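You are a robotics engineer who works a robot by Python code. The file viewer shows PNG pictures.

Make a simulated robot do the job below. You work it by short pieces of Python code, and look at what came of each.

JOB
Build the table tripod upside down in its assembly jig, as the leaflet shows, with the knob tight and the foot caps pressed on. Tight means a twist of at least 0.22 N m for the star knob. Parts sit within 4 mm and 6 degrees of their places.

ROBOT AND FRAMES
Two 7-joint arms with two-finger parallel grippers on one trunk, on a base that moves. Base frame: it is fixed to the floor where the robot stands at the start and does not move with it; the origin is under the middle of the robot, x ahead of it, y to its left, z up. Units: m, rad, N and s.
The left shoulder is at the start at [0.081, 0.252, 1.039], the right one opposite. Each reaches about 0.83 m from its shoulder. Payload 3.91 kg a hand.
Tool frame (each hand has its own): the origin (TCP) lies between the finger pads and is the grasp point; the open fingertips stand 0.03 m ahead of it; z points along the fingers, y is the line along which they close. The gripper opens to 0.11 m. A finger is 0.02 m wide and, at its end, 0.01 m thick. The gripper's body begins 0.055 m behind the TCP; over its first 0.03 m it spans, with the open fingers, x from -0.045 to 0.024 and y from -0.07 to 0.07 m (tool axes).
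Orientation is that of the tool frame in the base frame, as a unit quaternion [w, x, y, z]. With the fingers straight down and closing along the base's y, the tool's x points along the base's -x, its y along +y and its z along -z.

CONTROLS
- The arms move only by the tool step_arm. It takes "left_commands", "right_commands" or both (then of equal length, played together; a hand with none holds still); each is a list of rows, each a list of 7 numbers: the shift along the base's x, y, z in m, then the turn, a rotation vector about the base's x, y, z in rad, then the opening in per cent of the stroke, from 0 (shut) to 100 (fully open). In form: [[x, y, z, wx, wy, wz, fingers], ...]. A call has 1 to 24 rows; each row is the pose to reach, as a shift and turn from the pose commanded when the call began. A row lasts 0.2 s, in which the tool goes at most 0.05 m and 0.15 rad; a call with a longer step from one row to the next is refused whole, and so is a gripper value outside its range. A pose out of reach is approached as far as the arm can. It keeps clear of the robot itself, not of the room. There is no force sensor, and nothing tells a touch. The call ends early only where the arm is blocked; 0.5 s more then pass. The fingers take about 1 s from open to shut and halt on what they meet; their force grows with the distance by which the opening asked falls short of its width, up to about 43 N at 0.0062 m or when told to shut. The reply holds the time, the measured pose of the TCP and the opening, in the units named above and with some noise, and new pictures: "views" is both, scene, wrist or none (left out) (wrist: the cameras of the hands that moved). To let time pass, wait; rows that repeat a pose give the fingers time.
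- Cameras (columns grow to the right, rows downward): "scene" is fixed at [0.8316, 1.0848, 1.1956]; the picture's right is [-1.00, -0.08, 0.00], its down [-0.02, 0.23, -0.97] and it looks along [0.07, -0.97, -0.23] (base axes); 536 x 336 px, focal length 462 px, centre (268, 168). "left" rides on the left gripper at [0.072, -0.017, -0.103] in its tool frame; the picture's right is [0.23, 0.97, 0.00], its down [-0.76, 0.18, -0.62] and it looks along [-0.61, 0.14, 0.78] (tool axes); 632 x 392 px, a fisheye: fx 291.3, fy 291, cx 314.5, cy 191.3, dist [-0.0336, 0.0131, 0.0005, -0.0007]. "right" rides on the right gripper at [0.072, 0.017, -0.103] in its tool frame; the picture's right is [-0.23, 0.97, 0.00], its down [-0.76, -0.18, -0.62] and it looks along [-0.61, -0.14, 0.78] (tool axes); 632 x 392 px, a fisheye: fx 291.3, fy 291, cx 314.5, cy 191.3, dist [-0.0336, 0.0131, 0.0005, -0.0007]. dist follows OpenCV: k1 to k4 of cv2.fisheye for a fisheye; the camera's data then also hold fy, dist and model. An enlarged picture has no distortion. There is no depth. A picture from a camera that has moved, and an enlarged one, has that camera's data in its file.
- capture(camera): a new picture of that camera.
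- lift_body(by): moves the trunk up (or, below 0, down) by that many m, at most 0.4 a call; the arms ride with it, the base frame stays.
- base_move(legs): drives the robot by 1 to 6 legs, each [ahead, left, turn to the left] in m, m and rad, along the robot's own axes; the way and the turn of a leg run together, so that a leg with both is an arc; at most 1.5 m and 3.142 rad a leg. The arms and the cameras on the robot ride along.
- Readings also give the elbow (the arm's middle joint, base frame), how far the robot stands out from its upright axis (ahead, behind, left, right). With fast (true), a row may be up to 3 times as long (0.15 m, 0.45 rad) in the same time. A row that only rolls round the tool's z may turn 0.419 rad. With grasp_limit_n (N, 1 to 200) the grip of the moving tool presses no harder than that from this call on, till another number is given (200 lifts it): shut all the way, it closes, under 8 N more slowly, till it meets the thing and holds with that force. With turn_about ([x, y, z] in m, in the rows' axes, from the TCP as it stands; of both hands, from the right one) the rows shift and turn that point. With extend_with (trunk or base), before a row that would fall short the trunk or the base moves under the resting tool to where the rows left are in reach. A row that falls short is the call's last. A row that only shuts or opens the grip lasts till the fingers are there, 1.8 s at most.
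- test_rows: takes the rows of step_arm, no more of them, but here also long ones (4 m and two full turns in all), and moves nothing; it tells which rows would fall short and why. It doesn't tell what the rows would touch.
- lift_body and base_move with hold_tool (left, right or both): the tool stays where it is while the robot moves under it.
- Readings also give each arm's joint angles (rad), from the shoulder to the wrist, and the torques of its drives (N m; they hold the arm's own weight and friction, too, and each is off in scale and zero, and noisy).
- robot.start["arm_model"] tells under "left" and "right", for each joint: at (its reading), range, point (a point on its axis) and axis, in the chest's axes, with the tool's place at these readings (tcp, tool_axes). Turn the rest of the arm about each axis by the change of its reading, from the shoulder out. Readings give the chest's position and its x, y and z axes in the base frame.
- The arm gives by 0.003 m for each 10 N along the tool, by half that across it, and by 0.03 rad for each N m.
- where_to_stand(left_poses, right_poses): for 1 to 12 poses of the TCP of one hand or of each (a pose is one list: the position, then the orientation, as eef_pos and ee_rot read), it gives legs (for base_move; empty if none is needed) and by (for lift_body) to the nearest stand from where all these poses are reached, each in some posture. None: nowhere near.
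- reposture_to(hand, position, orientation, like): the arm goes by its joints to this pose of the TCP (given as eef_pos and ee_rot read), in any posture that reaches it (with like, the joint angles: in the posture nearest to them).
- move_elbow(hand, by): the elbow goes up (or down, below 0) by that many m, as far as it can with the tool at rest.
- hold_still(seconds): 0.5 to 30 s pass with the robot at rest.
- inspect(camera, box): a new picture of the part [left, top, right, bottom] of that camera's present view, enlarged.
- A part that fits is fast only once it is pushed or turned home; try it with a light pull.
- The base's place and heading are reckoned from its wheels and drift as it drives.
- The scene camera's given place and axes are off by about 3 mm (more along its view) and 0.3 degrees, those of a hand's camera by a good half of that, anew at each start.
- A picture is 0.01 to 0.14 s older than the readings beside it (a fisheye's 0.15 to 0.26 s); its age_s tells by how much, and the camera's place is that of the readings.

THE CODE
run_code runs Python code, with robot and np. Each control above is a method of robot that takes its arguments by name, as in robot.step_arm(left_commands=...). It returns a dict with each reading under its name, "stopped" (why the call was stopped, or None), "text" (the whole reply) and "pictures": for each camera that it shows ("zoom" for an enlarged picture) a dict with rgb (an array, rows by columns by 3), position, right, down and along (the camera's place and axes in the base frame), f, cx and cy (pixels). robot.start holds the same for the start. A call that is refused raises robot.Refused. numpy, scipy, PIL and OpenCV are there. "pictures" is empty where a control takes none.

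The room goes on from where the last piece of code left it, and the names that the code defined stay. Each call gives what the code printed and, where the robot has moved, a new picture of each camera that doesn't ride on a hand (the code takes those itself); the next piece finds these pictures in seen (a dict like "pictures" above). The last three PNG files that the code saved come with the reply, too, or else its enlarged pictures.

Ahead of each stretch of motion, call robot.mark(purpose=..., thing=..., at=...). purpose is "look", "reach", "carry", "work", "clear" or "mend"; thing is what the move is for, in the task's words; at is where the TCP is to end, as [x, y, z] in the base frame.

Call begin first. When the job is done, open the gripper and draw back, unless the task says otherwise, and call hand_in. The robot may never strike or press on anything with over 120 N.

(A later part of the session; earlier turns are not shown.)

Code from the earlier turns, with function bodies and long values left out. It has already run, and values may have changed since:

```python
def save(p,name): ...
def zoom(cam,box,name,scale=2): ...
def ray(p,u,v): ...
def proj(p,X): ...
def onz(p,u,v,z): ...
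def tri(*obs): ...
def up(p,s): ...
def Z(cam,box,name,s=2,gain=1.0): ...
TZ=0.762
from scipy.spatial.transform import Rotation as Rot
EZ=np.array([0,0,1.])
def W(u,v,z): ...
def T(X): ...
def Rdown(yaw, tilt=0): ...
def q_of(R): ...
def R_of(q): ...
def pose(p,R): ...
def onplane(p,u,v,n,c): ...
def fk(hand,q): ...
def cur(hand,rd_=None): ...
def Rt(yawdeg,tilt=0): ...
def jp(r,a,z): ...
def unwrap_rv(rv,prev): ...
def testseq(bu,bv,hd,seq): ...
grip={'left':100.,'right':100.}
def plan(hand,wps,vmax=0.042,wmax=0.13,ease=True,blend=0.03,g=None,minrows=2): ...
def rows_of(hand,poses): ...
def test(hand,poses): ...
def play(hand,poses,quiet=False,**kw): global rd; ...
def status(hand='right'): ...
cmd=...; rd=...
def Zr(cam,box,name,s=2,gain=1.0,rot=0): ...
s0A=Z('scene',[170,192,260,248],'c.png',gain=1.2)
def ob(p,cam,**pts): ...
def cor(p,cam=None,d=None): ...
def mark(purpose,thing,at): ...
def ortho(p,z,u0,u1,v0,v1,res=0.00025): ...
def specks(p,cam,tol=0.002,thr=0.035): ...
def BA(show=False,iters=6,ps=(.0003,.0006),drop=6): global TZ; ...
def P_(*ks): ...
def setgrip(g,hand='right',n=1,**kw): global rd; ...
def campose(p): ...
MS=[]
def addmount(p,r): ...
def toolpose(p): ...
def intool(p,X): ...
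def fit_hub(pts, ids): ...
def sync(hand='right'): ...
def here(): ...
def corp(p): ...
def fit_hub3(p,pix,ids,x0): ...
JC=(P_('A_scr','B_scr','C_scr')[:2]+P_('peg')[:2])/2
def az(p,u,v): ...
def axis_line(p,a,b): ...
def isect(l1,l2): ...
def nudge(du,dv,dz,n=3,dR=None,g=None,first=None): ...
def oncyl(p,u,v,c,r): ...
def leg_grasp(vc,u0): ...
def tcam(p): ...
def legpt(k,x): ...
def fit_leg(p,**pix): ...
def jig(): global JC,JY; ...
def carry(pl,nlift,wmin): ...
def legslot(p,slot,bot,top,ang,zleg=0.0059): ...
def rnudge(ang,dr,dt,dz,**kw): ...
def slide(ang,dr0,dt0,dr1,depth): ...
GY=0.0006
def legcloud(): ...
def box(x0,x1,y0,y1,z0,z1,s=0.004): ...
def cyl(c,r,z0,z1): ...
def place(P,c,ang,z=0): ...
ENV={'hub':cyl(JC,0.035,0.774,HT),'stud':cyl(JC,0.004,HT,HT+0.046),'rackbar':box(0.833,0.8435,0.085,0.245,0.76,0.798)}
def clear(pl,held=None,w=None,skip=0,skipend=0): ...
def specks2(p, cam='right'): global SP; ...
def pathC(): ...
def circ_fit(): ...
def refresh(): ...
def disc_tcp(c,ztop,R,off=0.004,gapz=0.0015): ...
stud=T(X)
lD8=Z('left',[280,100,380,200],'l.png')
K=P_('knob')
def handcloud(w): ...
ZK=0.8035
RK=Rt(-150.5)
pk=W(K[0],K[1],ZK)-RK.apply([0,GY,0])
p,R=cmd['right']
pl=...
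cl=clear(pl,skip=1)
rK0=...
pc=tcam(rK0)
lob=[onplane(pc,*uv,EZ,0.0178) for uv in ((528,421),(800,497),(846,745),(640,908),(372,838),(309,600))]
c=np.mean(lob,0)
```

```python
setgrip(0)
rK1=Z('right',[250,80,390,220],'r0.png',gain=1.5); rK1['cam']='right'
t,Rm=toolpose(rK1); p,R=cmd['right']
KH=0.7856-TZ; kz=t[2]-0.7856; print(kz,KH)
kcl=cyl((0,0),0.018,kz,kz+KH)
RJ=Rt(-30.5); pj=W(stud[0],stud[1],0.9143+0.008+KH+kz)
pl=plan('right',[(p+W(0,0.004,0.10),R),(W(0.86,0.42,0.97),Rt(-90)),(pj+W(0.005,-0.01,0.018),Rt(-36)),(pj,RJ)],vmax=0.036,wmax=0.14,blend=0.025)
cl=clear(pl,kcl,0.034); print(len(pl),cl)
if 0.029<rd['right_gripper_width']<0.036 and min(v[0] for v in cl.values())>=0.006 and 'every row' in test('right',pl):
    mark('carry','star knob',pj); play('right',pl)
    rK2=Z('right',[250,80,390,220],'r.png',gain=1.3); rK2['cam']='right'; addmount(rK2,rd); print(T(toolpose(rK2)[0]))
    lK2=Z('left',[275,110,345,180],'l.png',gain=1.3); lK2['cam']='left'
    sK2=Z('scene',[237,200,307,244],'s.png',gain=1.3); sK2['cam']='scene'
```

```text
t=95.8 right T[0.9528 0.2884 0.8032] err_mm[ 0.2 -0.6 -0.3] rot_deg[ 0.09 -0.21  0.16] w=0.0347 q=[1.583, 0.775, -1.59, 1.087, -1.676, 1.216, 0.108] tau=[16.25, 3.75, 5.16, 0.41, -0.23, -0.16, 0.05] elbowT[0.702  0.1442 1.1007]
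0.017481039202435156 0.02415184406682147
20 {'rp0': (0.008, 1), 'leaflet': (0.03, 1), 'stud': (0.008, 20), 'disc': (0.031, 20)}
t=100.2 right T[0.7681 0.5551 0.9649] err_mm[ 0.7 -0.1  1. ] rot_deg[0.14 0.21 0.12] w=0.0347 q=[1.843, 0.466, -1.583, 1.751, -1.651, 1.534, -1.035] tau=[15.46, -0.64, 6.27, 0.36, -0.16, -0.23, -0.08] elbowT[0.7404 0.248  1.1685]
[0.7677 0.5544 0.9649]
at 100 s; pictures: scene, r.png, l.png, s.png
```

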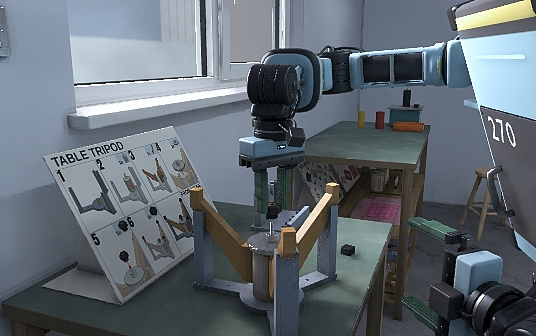

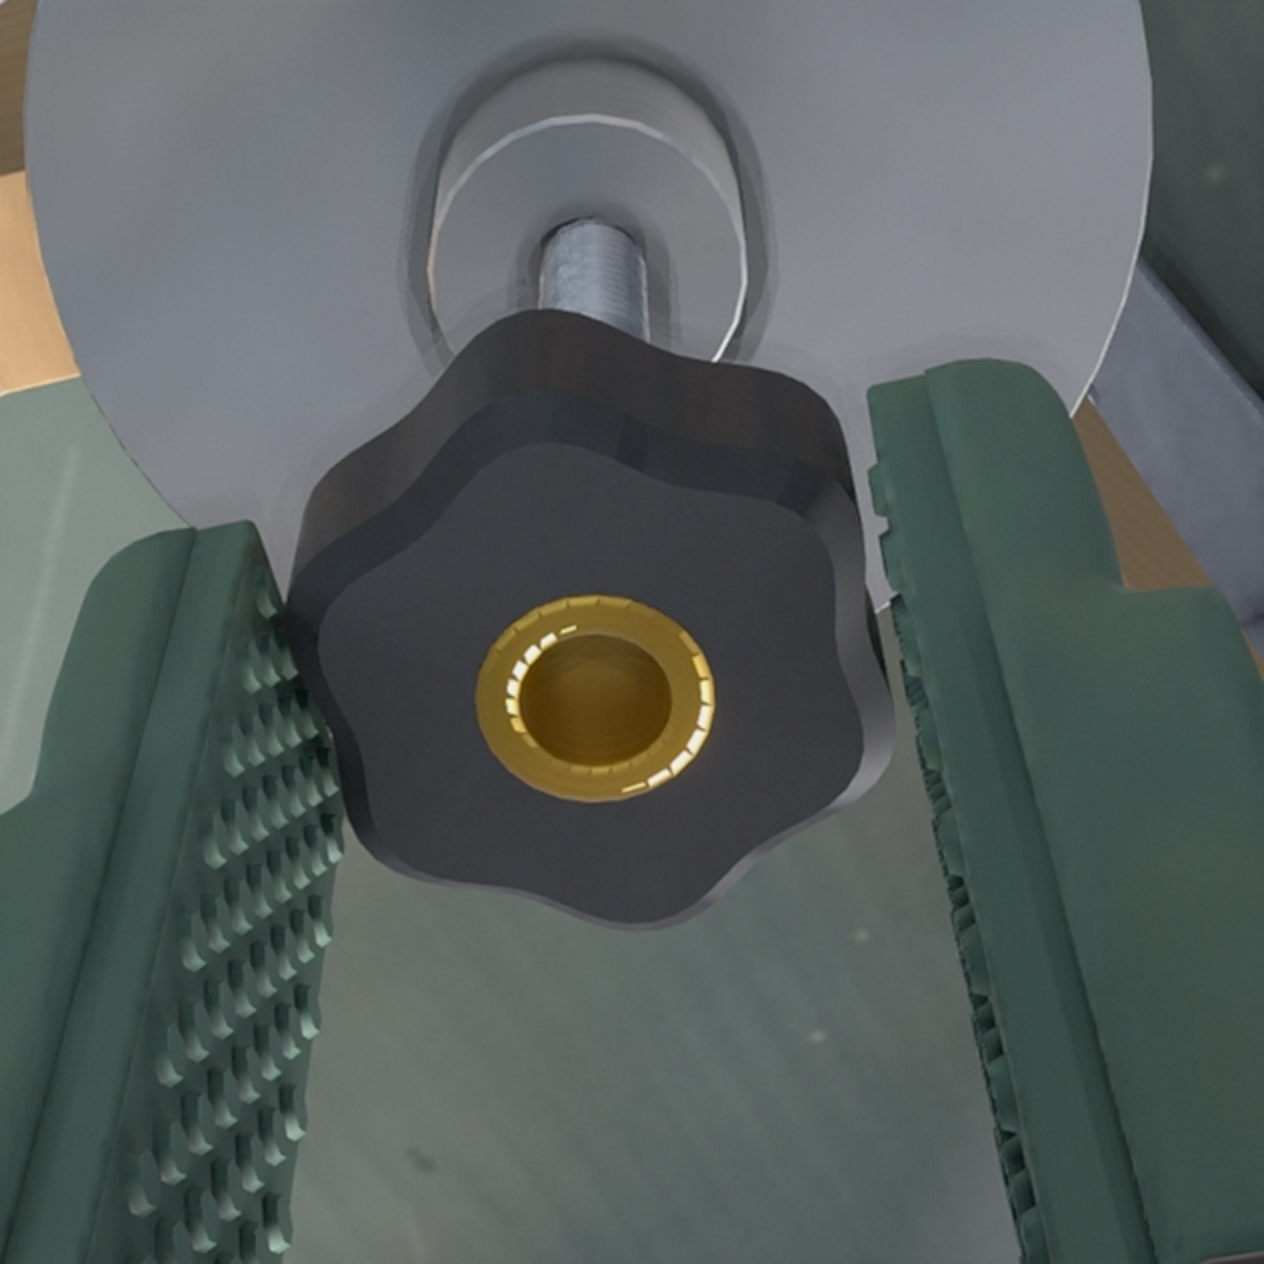

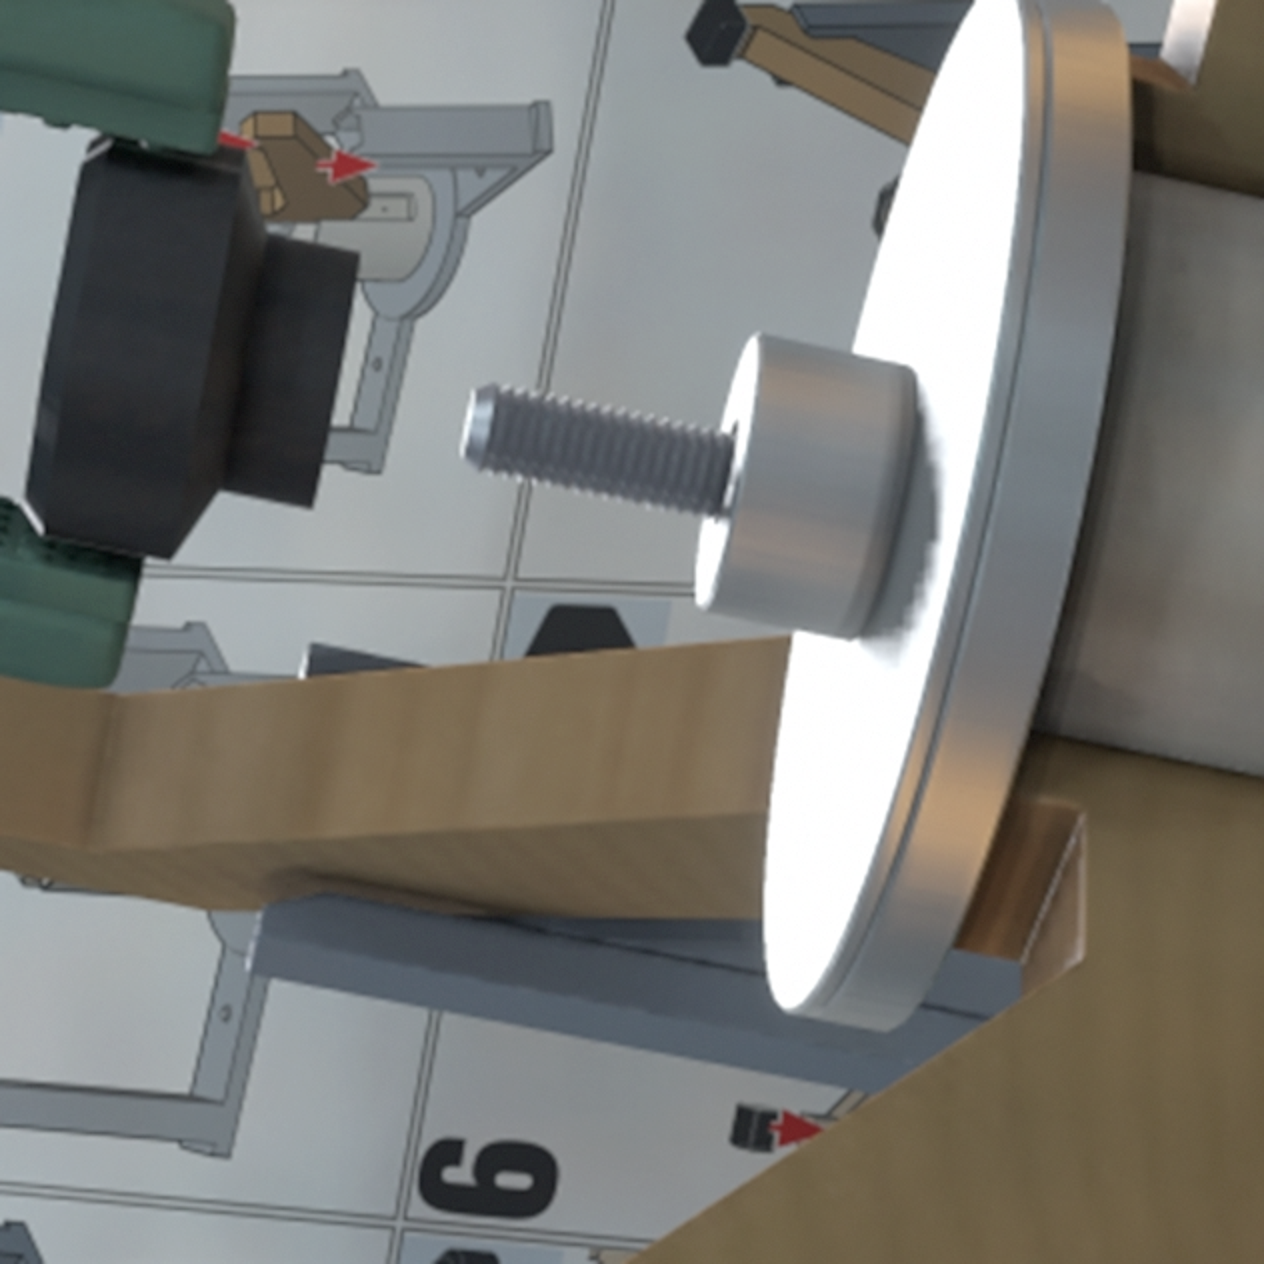

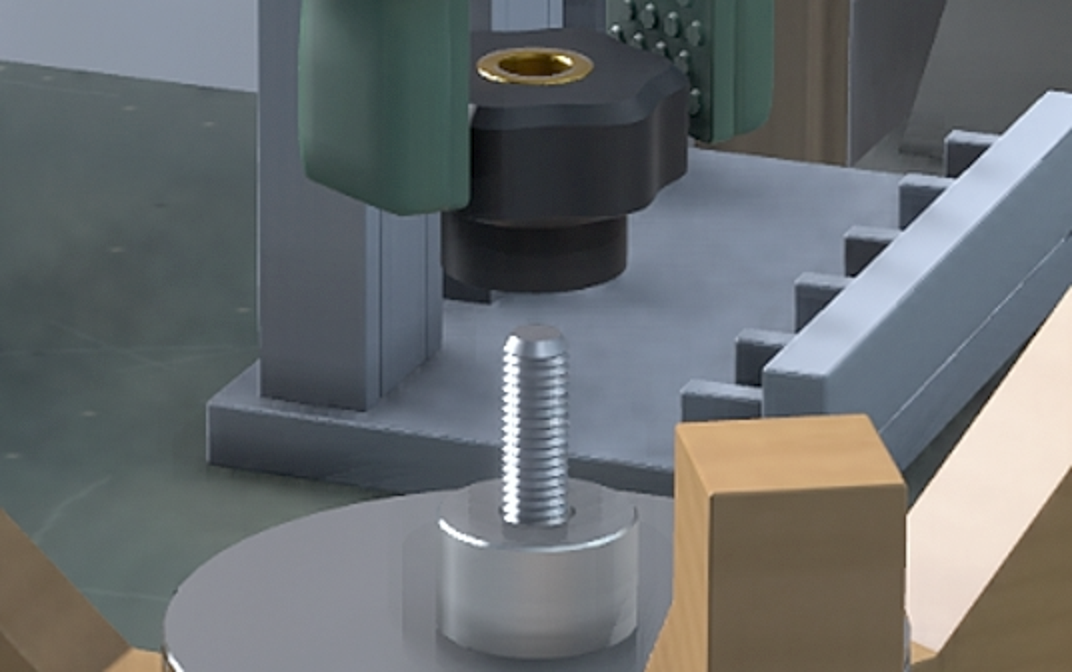

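```python
a=isect(axis_line(lK2,(359,252),(311,507)),axis_line(sK2,(442,250),(628,250))); b=isect(axis_line(lK2,(540,393),(525,480)),axis_line(sK2,(503,380),(569,380))); print(a,b,(b[0]-a[0])*1e3)
print('knob bottom z',oncyl(lK2,336,380,a[0],0.0108),'stud top',tri((cor(lK2),469,426),(cor(sK2),536,332)))
pc=tcam(rK2); print(onplane(pc,595,699,EZ,0.0175))
t,R=toolpose(rK2); print('tool axis',T(R.apply([0,0,1])),'bore-TCP',(a[0]-T(t)[:2])*1e3)
c=T(onz(cor(rK2),588,260,0.8914)); print('boss centre by hand cam',c,'bore by hand cam',T(onz(cor(rK2),595,699,t[2]-0.0175)))
```

```text
(array([0.7681, 0.5532]), [np.float64(0.01082069932737002), np.float64(0.010938209261510482)]) (array([0.7673, 0.5548]), [np.float64(0.003696060856956517), np.float64(0.0038902808489622567)]) [-0.8164  1.5878]
knob bottom z [0.7579 0.5568 0.9265] stud top (array([0.8949, 0.3096, 0.9146]), [0.0, 0.0])
[-0.0012  0.0002  0.0175]
tool axis [-0.0028  0.0032 -1.    ] bore-TCP [ 0.443  -1.1775]
boss centre by hand cam [0.7656 0.5566 0.8914] bore by hand cam [0.7688 0.554  0.9474]
at 100 s; pictures: none, as the robot has not moved
```

```python
c=robot.capture(camera='left'); print(c['text'],c.get('time_s'),c['pictures']['left']['age_s'],c['pictures']['left']['position'],lK2['position'])
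lK3=Z('left',[275,110,345,180],'l.png',gain=1.3); lK3['cam']='left'
rK3=Z('right',[250,80,390,220],'r.png',gain=1.3); rK3['cam']='right'
print(np.abs(lK3['rgb'].astype(int)-lK2['rgb']).mean(),np.abs(rK3['rgb'].astype(int)-rK2['rgb']).mean())
```

```text
taken None 0.199 [0.5613 0.5534 0.9342] [0.5613 0.5534 0.9342]
8.426332460409657 0.992937121121081
at 100 s; pictures: l.png, r.png
```

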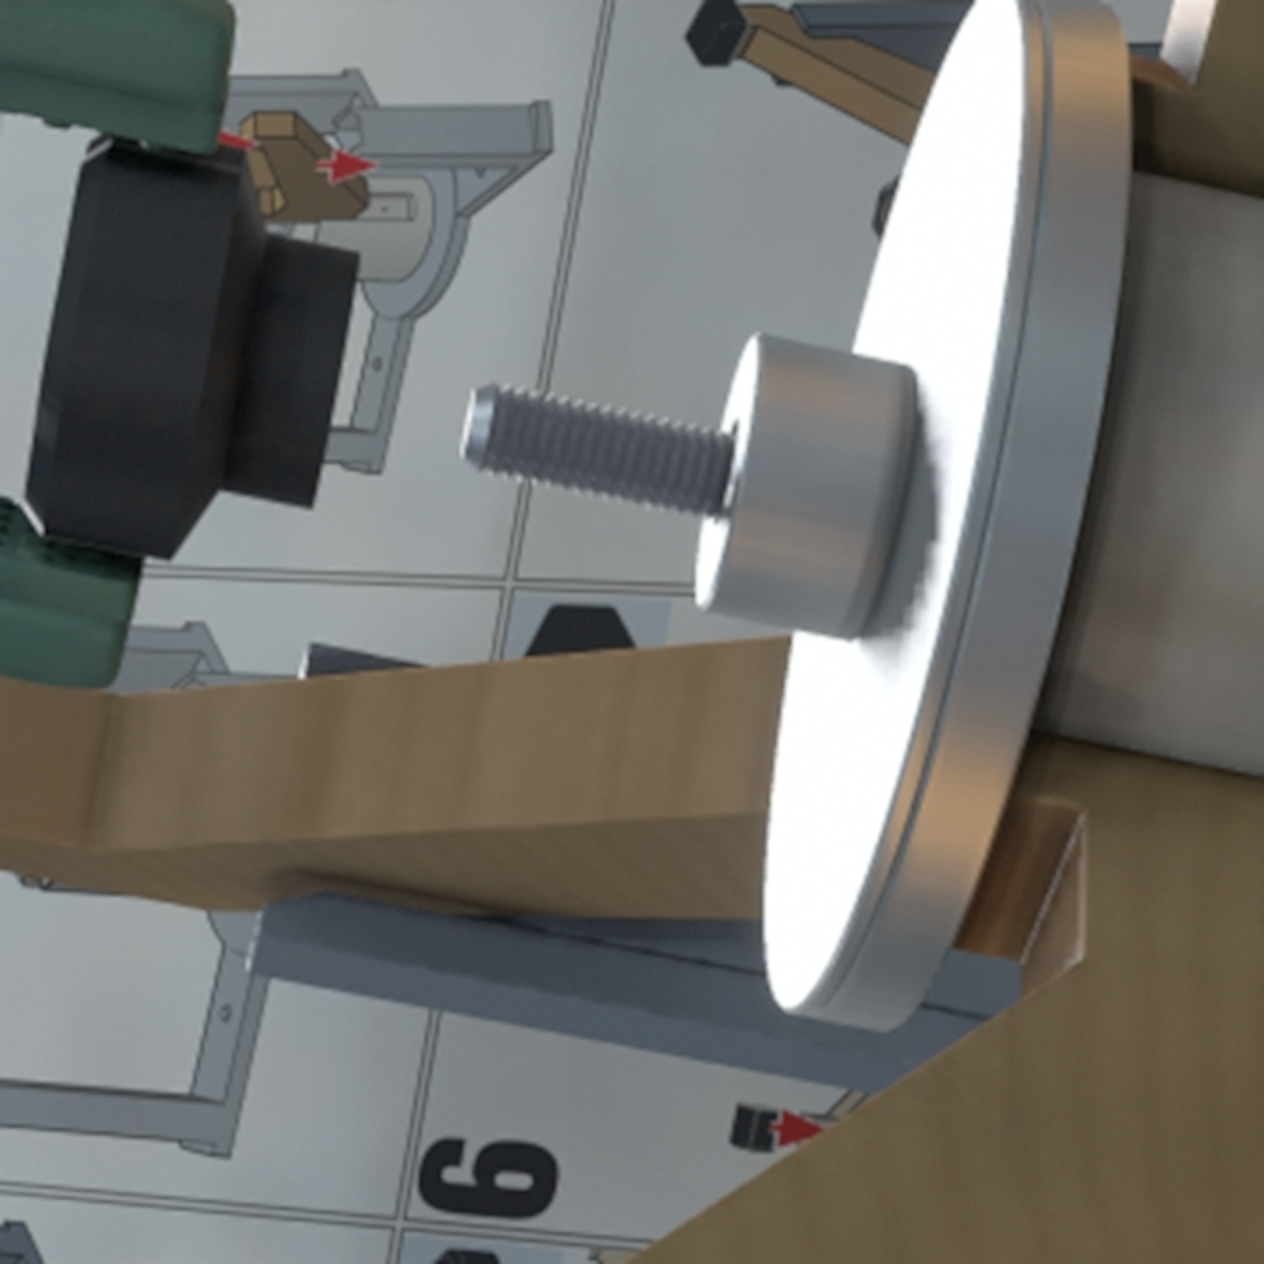

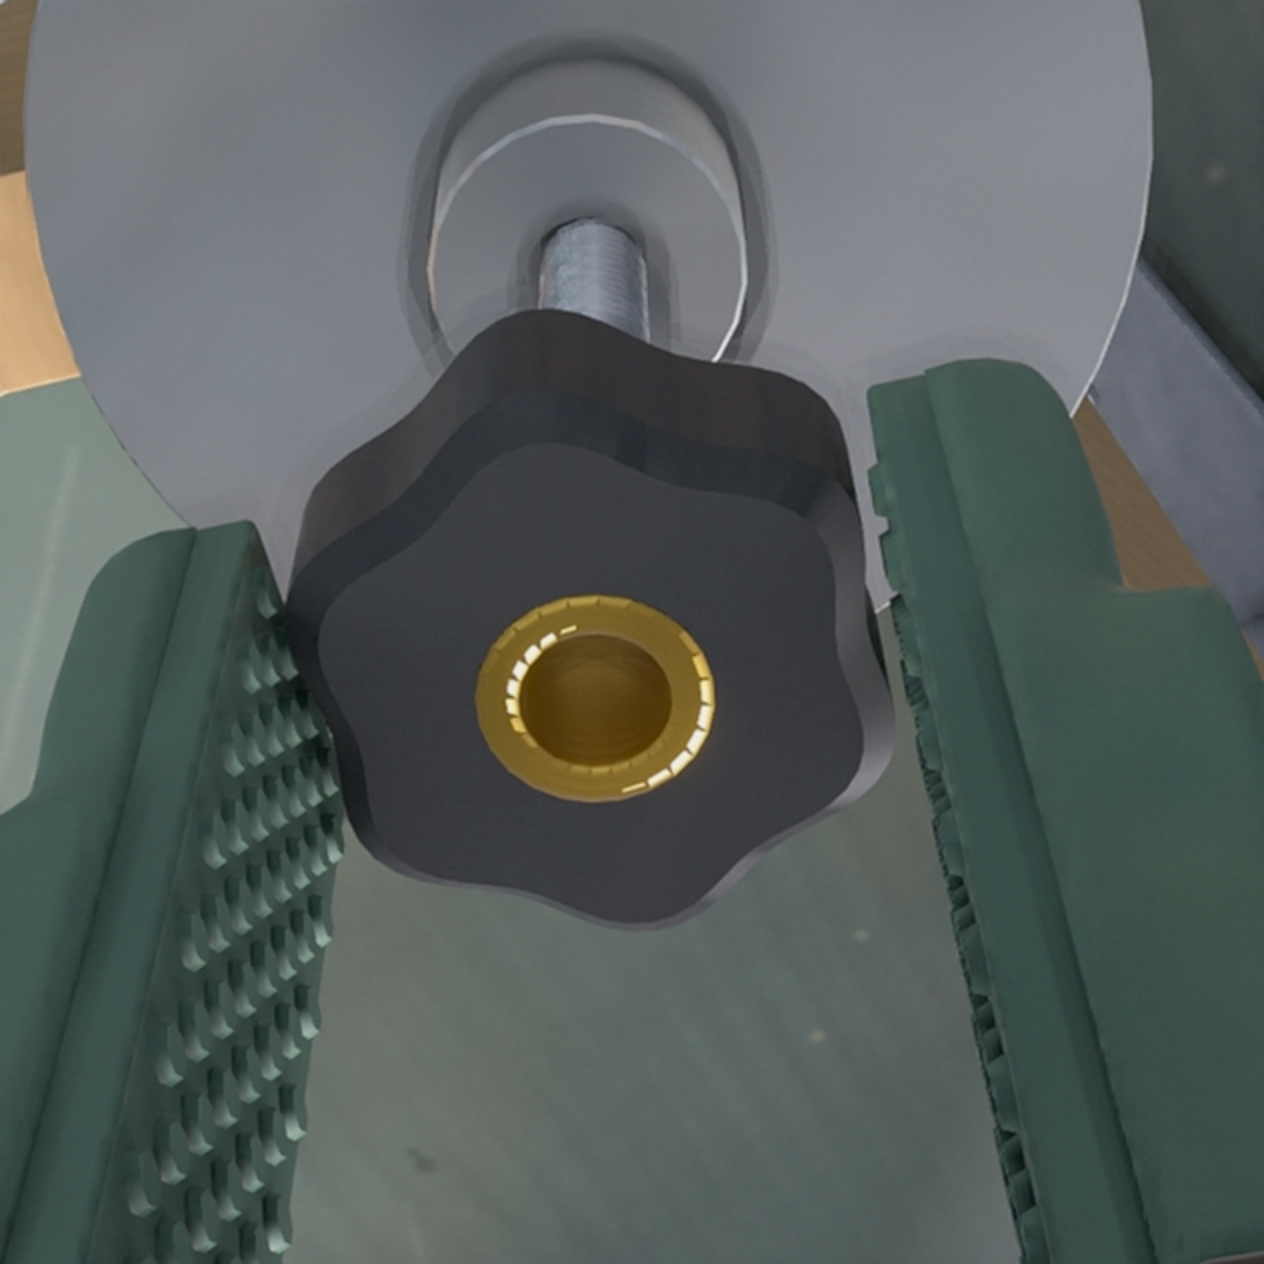

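```python
import inspect as _i
print(cmd['right'][0], T(cmd['right'][0]), grip)
print({k:v for k,v in rd.items() if k not in ('pictures','text')})
```

```text
[0.8951 0.3097 0.9639] [0.7674 0.5552 0.9639] {'left': 100.0, 'right': 0.0}
{'stopped': None, 'time_s': 100.2, 'left_eef_pos': [0.674, 0.4941, 0.918], 'left_ee_rot': [-0.165, 0.165, -0.688, 0.688], 'left_gripper_width': 0.1099, 'left_joint angles': [0.176, 1.052, -0.911, 2.358, 0.635, 0.216, 1.342], 'left_joint torques': [4.0, 10.38, 2.11, 8.26, -0.22, 0.9, 0.1], 'left_elbow': [0.4559, 0.9266, 1.0091], 'right_eef_pos': [0.8958, 0.3094, 0.9649], 'right_ee_rot': [-0.002, 0.4, 0.916, 0.001], 'right_gripper_width': 0.0347, 'right_joint angles': [1.843, 0.466, -1.583, 1.751, -1.651, 1.534, -1.035], 'right_joint torques': [15.46, -0.64, 6.27, 0.36, -0.16, -0.23, -0.08], 'right_elbow': [0.7805, 0.0234, 1.1685], "right joints allow a turn about the tool's z of": [4.014, -1.92], 'trunk travel left (down, up)': [-0.45, 0.064], 'robot x, y, heading': [0.4225, 0.3992, -0.001], 'stands out': [0.528, 0.28, 0.602, 0.435], 'chest position': [0.4519, 0.3986, 1.2013], 'chest axes': [[0.9375, -0.0018, -0.348], [0.002, 1.0, 0.0001], [0.348, -0.0008, 0.9375]]}
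at 100 s; pictures: none, as the robot has not moved
```

```python
p,R=cmd['right']
tg=p+W(-0.0002,0.0005,-0.0065)
mark('carry','star knob',p+np.array([0,0,-0.012]))
play('right',[(p+(tg-p)*0.6,R,0),(tg,R,0),(tg,R,0)])
lK3=Z('left',[285,120,335,170],'a.png',s=2); lK3['cam']='left'
sK3=Z('scene',[247,208,297,244],'b.png',s=2); sK3['cam']='scene'
print(lK3['rgb'].shape,sK3['rgb'].shape)
```

```text
t=100.8 right T[0.7669 0.5534 0.9582] err_mm[-0.3 -2.3  0.8] rot_deg[0.14 0.21 0.01] w=0.0347 q=[1.833, 0.466, -1.59, 1.747, -1.662, 1.525, -1.033] tau=[15.35, 0.27, 7.23, 0.79, -0.09, -0.25, -0.06] elbowT[0.7405 0.2462 1.1662]
(1264, 1264, 3) (672, 1072, 3)
at 101 s; pictures: scene, a.png, b.png
```

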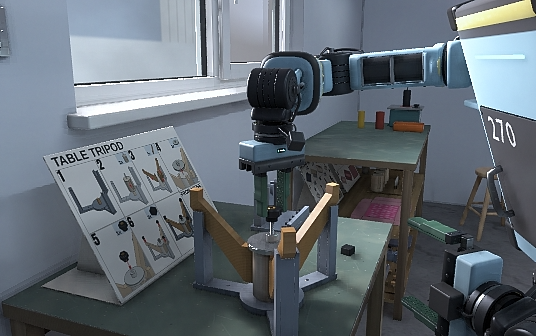

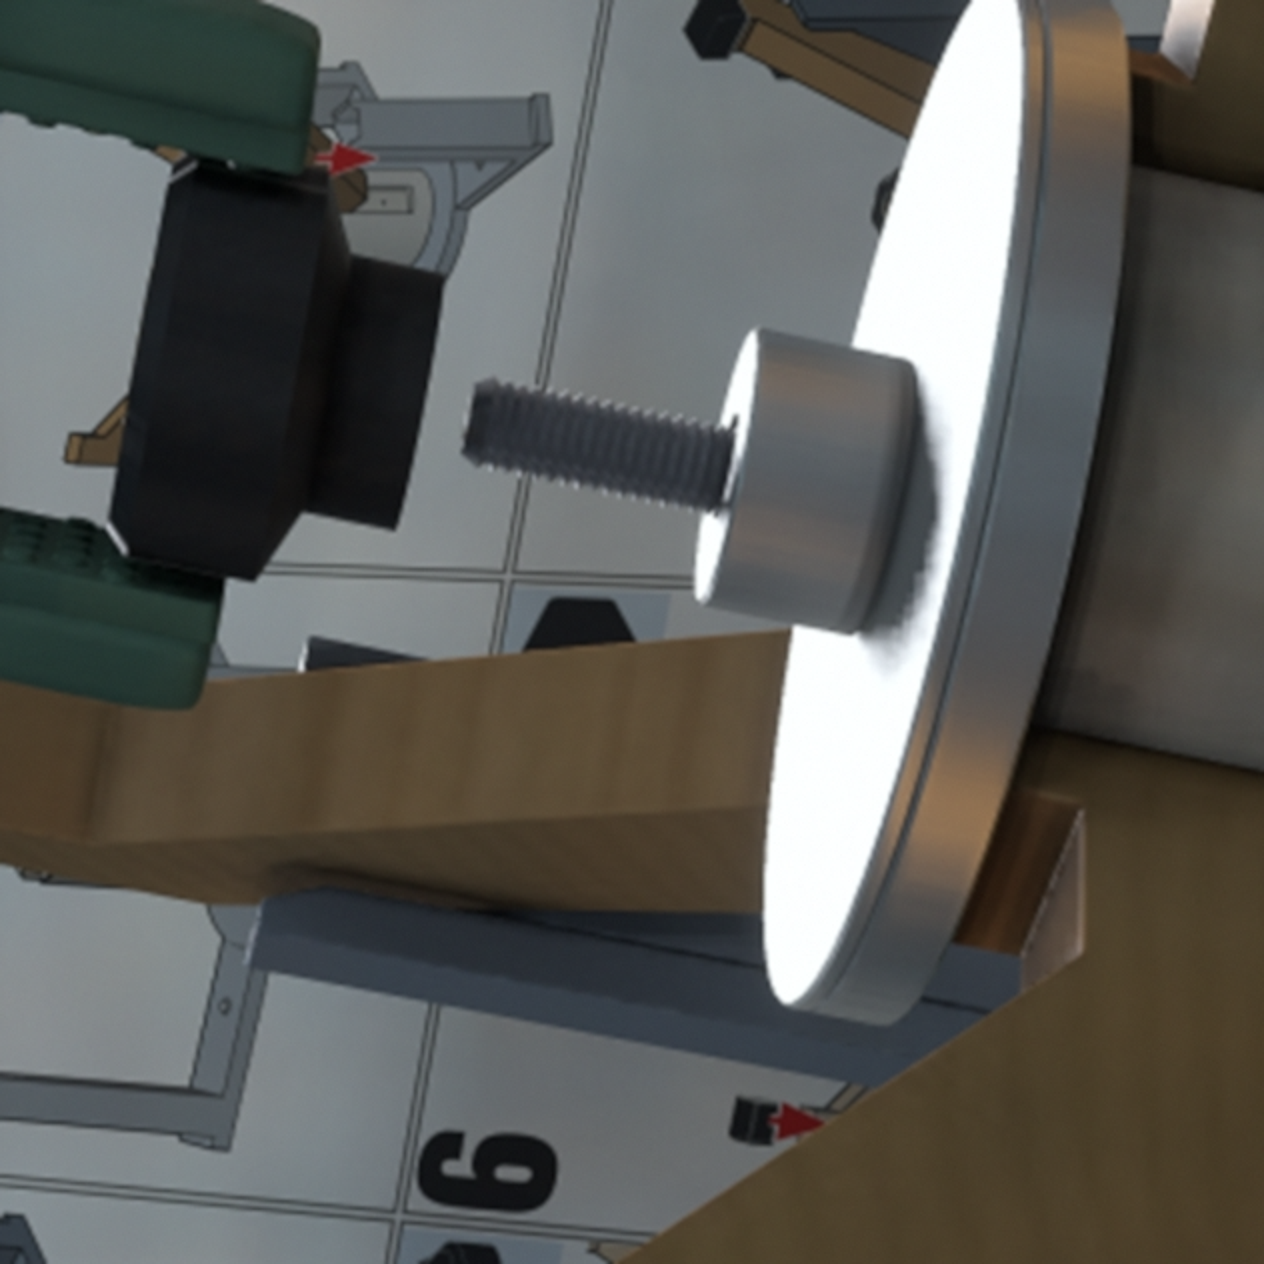

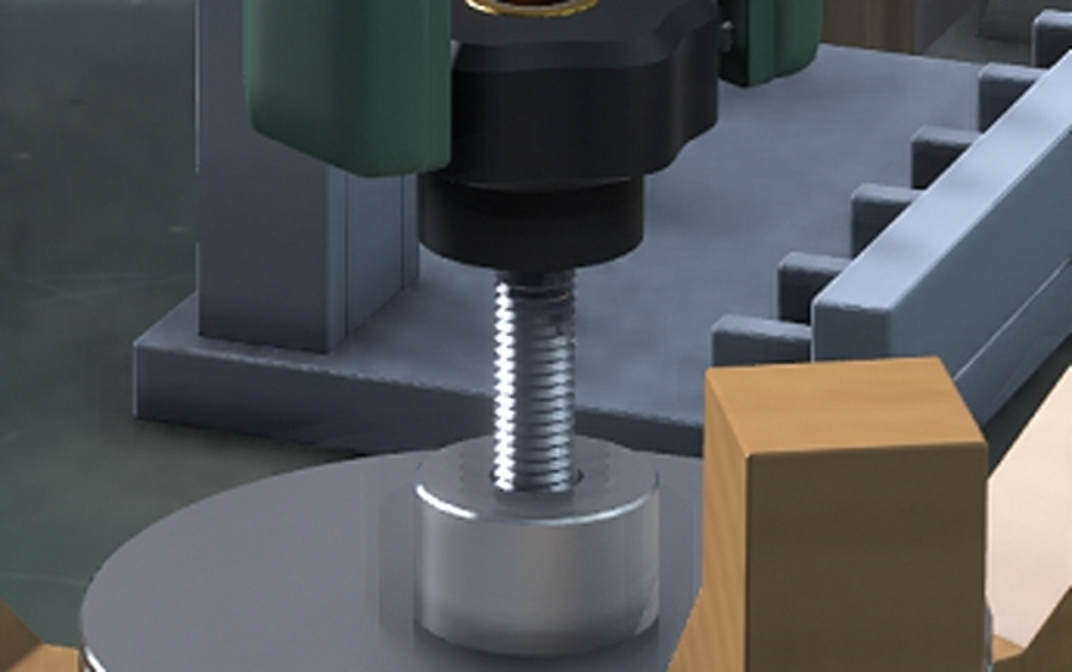

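```python
k,rk=isect(axis_line(lK3,(443,277),(397,529)),axis_line(sK3,(419,235),(644,235)))
s_,rs=isect(axis_line(lK3,(500,381),(484,468)),axis_line(sK3,(495,310),(576,310)))
print(k,rk,s_,rs,(s_-k)*1000)
print(oncyl(lK3,421,403,k,0.011), oncyl(lK3,466,420,s_,0.003), oncyl(sK3,532,270,k,0.011))
tp,Rr=here(); print(T(tp))
rK3=Z('right',[250,80,390,220],'a.png',s=1); rK3['cam']='right'
```

```text
[0.7678 0.5548] [np.float64(0.010700462470662355), np.float64(0.010827403275536067)] [0.767  0.5556] [np.float64(0.003697586141589646), np.float64(0.0039015312995486725)] [-0.7456  0.7698]
[0.7574 0.5584 0.919 ] [0.7642 0.5567 0.9147] [0.7638 0.5651 0.9171]
[0.7689 0.554  0.9585]
at 101 s; pictures: a.png
```

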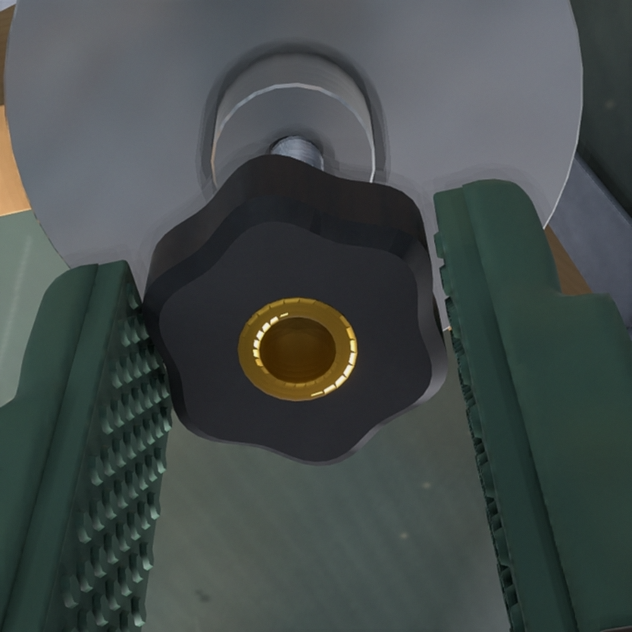

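```python
p,R=cmd['right']
d=W(-0.0006,0.0007,0)
mark('carry','star knob',p+d+np.array([0,0,-0.006]))
play('right',[(p+d+[0,0,-0.0015],R,0),(p+d+[0,0,-0.0035],R,0),(p+d+[0,0,-0.0055],R,0),(p+d+[0,0,-0.006],R,0)])
lK4=Z('left',[285,120,335,170],'a.png',s=2); lK4['cam']='left'
sK4=Z('scene',[247,208,297,244],'b.png',s=2); sK4['cam']='scene'
rK4=Z('right',[250,80,390,220],'c.png',s=1); rK4['cam']='right'
```

```text
t=101.8 right T[0.7666 0.5565 0.9526] err_mm[-0.   0.2  1.2] rot_deg[0.14 0.21 0.01] w=0.0347 q=[1.824, 0.461, -1.595, 1.744, -1.672, 1.517, -1.031] tau=[15.64, 0.32, 7.0, 0.83, -0.15, -0.27, -0.02] elbowT[0.7401 0.252  1.1621]
at 102 s; pictures: scene, a.png, b.png, c.png
```

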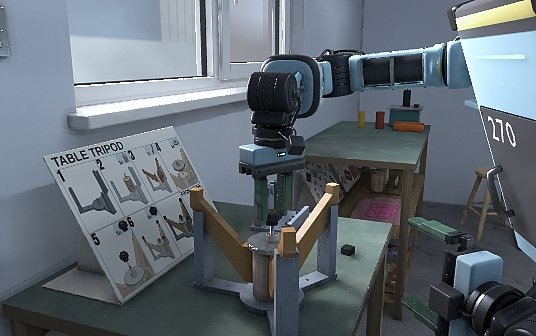

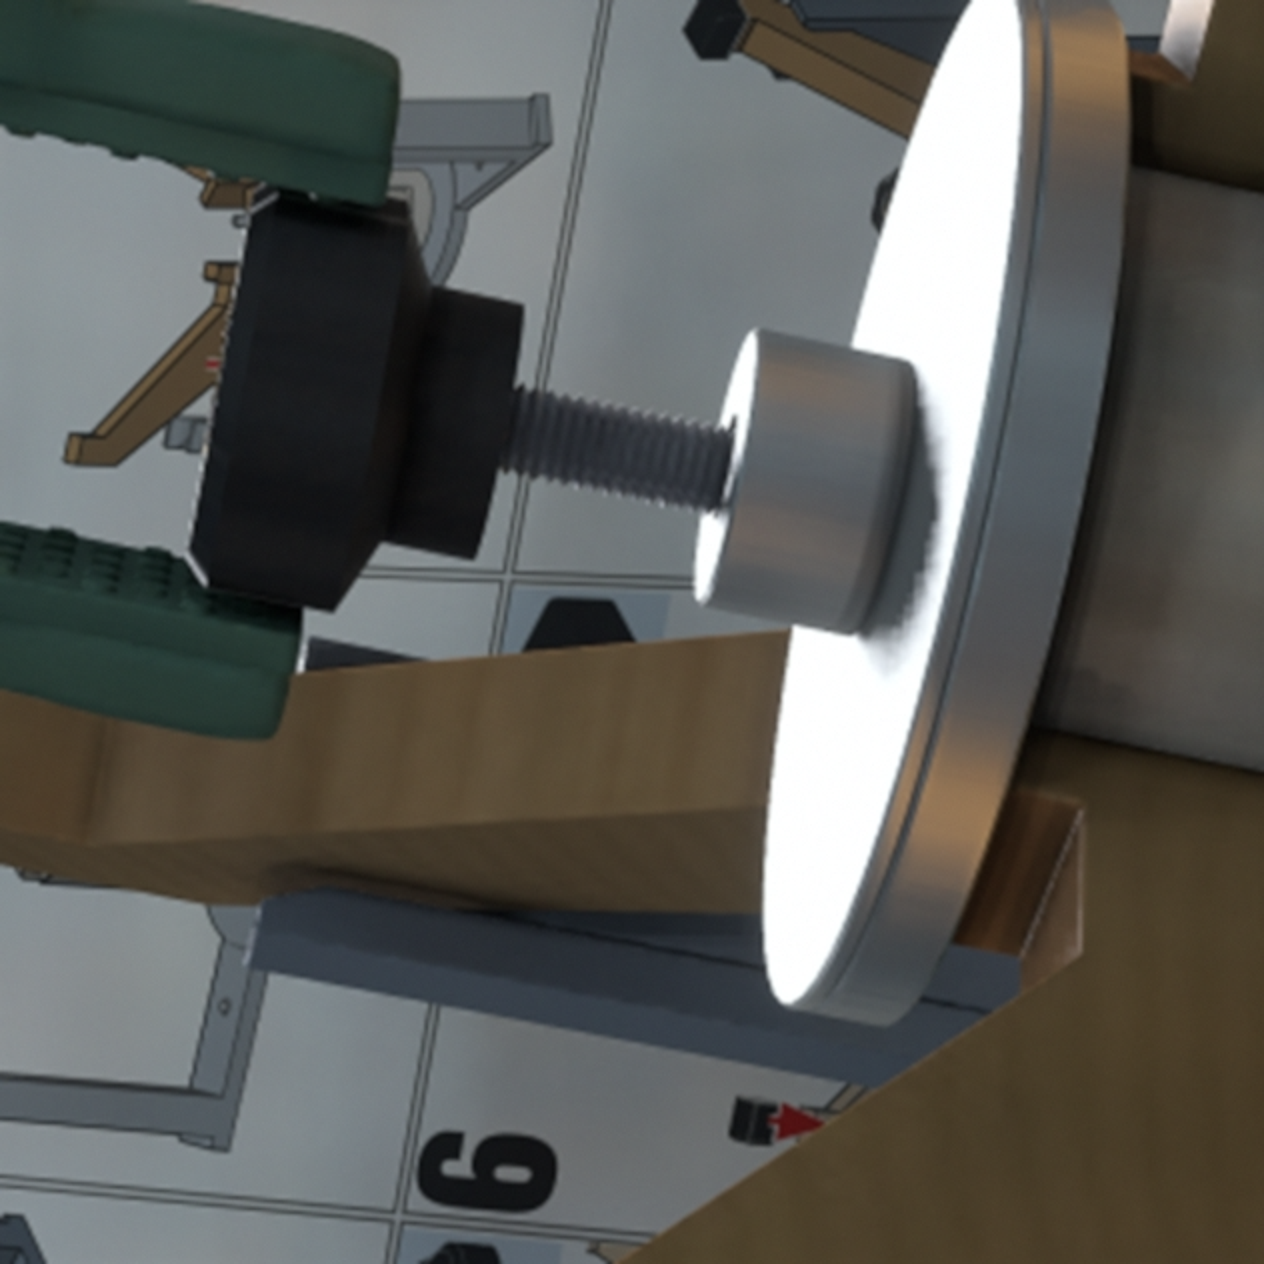

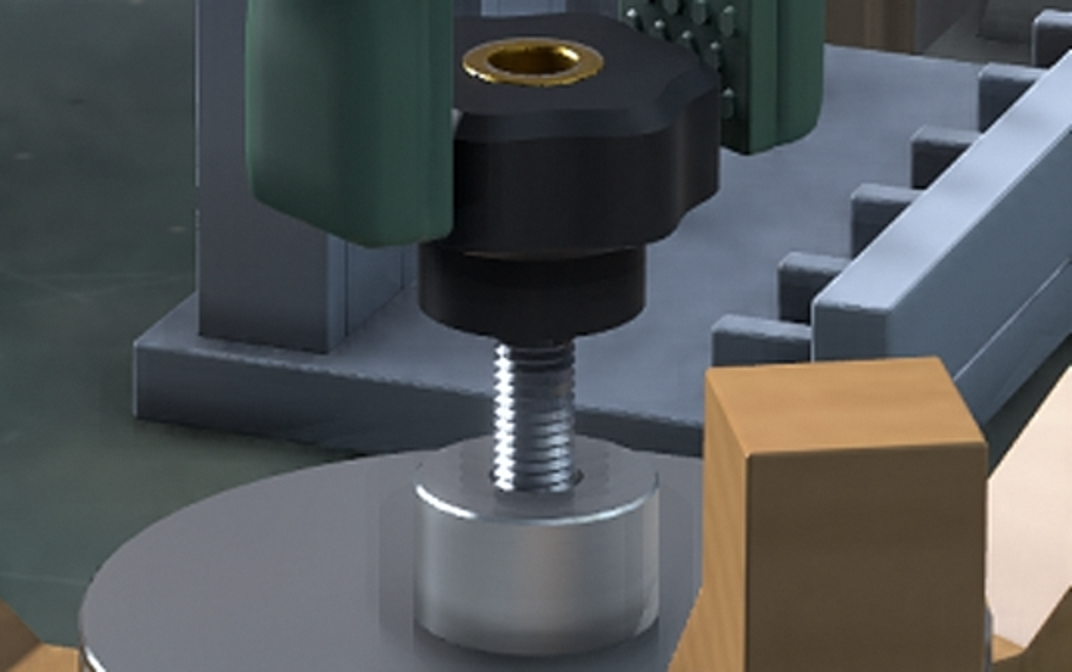

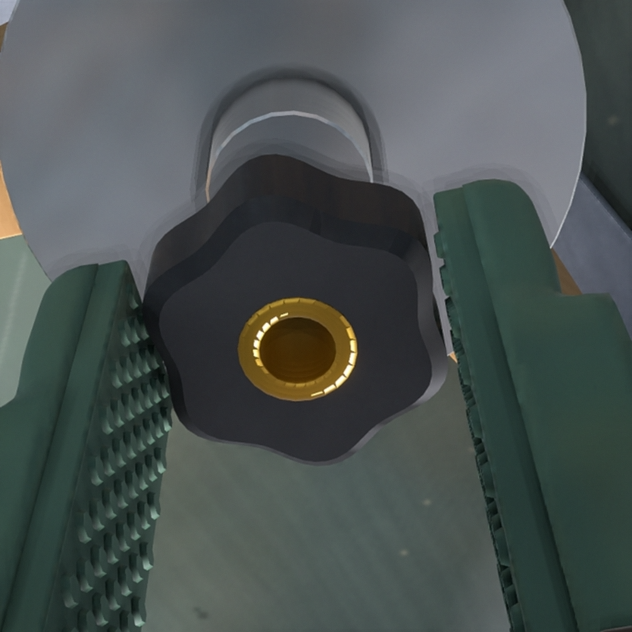

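```python
p,R=cmd['right']
mark('carry','star knob',p+np.array([0,0,-0.006]))
play('right',[(p+[0,0,-0.002],R,0),(p+[0,0,-0.004],R,0),(p+[0,0,-0.006],R,0)])
lK5=Z('left',[285,120,335,170],'a.png',s=1); lK5['cam']='left'
sK5=Z('scene',[247,208,297,244],'b.png',s=2); sK5['cam']='scene'
rK5=Z('right',[250,80,390,220],'c.png',s=1); rK5['cam']='right'
```

```text
t=102.7 right T[0.7676 0.556  0.9447] err_mm[ 1.  -0.4 -0.7] rot_deg[0.14 0.21 0.01] w=0.0347 q=[1.813, 0.461, -1.6, 1.74, -1.682, 1.508, -1.033] tau=[15.52, -0.6, 6.88, 0.6, -0.14, -0.18, -0.01] elbowT[0.7391 0.248  1.1563]
at 103 s; pictures: scene, a.png, b.png, c.png
```

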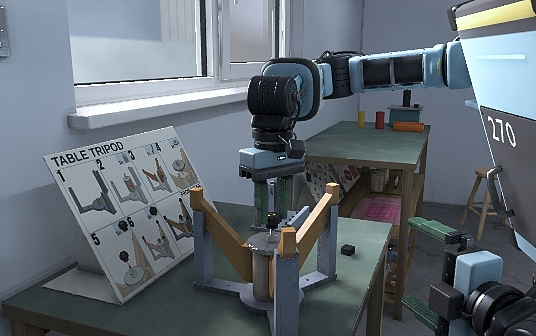

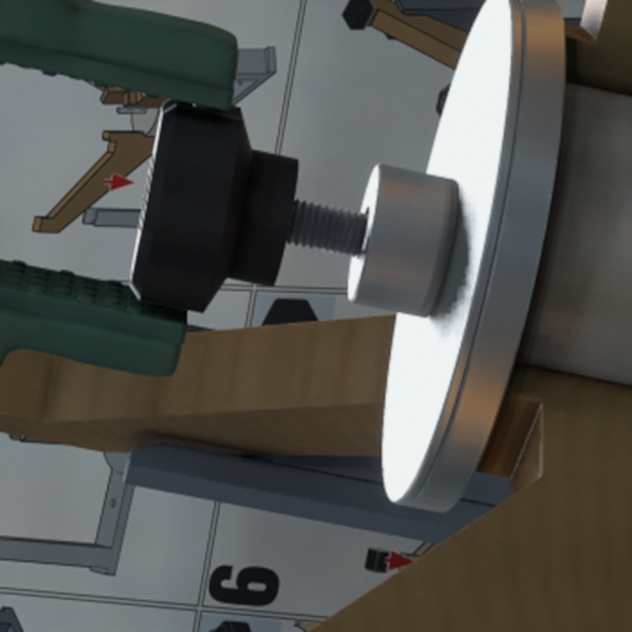

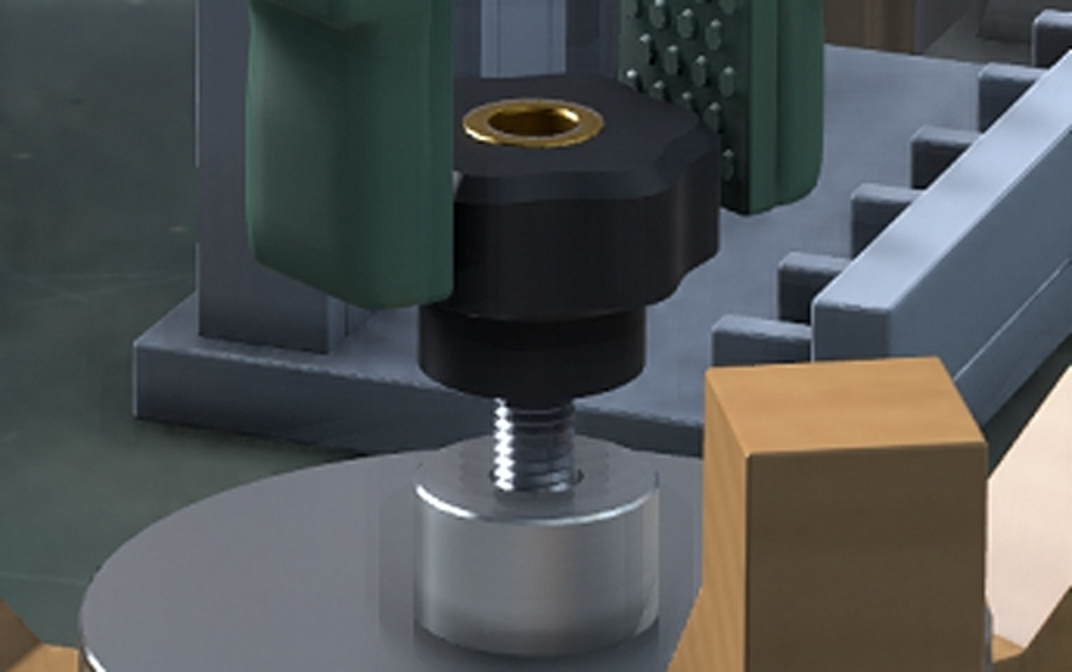

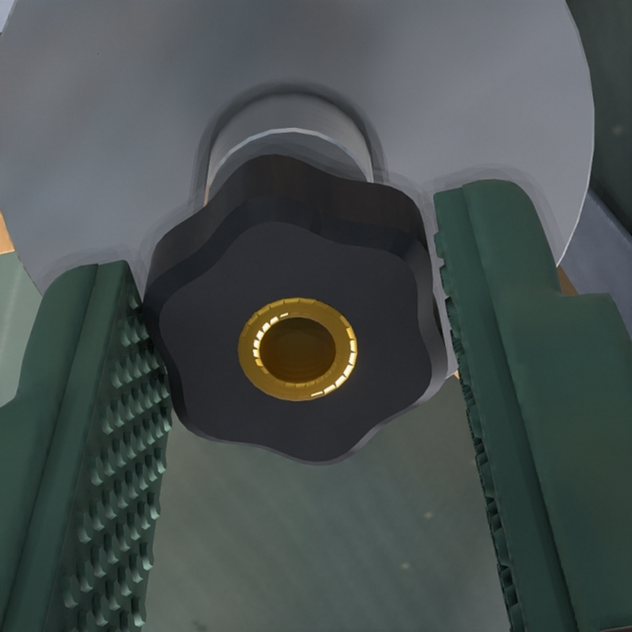

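```python
p,R=cmd['right']
mark('carry','star knob',p+np.array([0,0,-0.008]))
play('right',[(p+[0,0,-0.003],R,0),(p+[0,0,-0.006],R,0),(p+[0,0,-0.008],R,0)])
lK6=Z('left',[285,120,335,170],'a.png',s=1); lK6['cam']='left'
sK6=Z('scene',[247,208,297,244],'b.png',s=2); sK6['cam']='scene'
rK6=Z('right',[250,80,390,220],'c.png',s=1); rK6['cam']='right'
```

```text
t=103.6 right T[0.7676 0.5558 0.9392] err_mm[ 1.  -0.6  1.8] rot_deg[0.03 0.23 0.01] w=0.0347 q=[1.801, 0.459, -1.607, 1.735, -1.693, 1.497, -1.035] tau=[15.68, -0.35, 6.3, 0.49, -0.17, -0.54, 0.03] elbowT[0.7378 0.2475 1.1535]
at 104 s; pictures: scene, a.png, b.png, c.png
```

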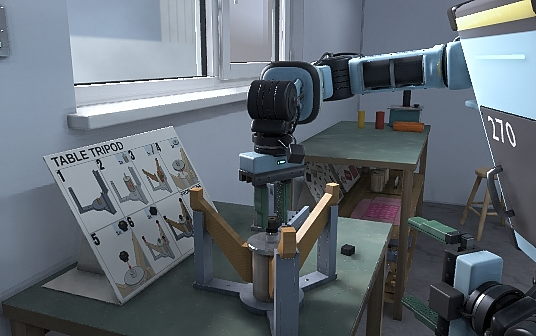

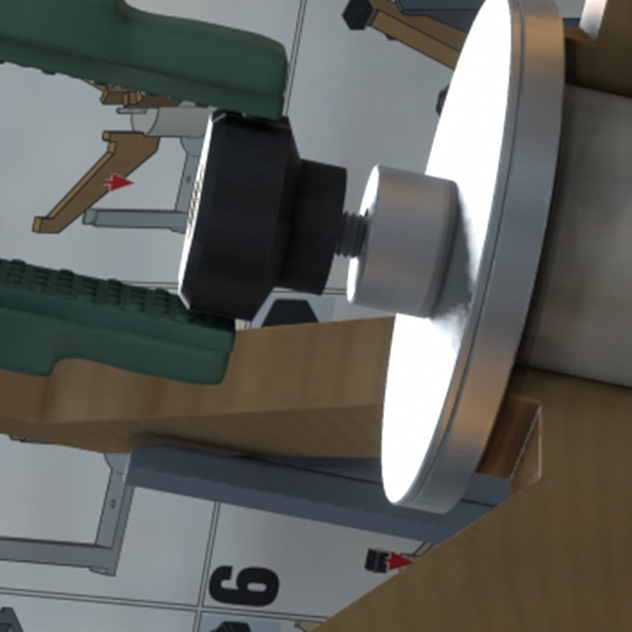

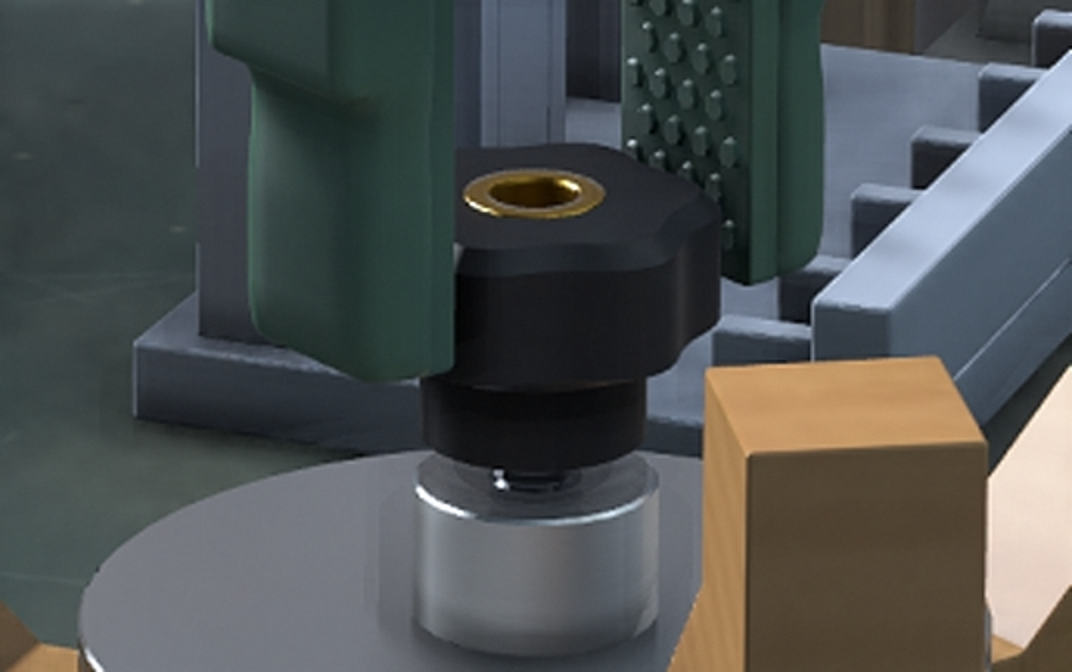

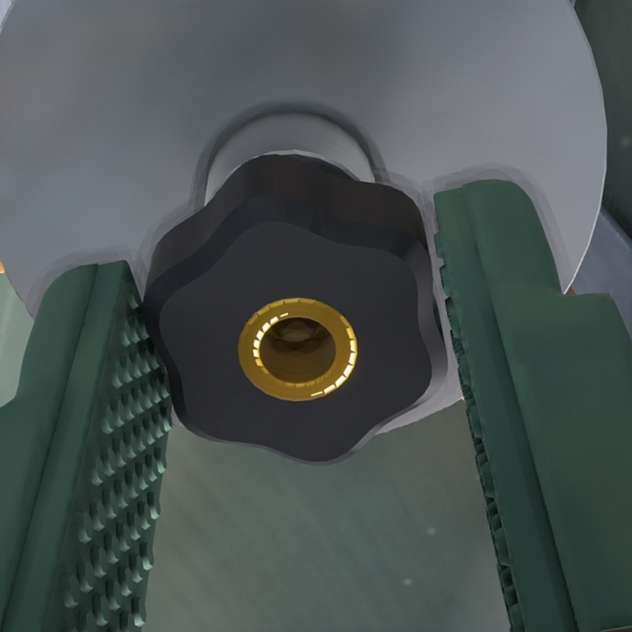

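```python
p,R=cmd['right']
mark('work','star knob',p+np.array([0,0,-0.0025]))
play('right',[(p+[0,0,-0.0015],R,0),(p+[0,0,-0.0025],R,0)])
lK7=Z('left',[300,130,330,160],'a.png',s=1); lK7['cam']='left'
sK7=Z('scene',[247,208,297,244],'b.png',s=2); sK7['cam']='scene'
rK7=Z('right',[250,80,390,220],'c.png',s=1); rK7['cam']='right'
```

```text
t=104.2 right T[0.7676 0.5558 0.9392] err_mm[ 1.  -0.6  4.3] rot_deg[0.03 0.23 0.01] w=0.0347 q=[1.801, 0.457, -1.607, 1.733, -1.695, 1.497, -1.037] tau=[13.36, -1.9, 4.75, 0.81, -0.14, -1.06, 0.08] elbowT[0.7398 0.2516 1.1546]
at 104 s; pictures: scene, a.png, b.png, c.png
```

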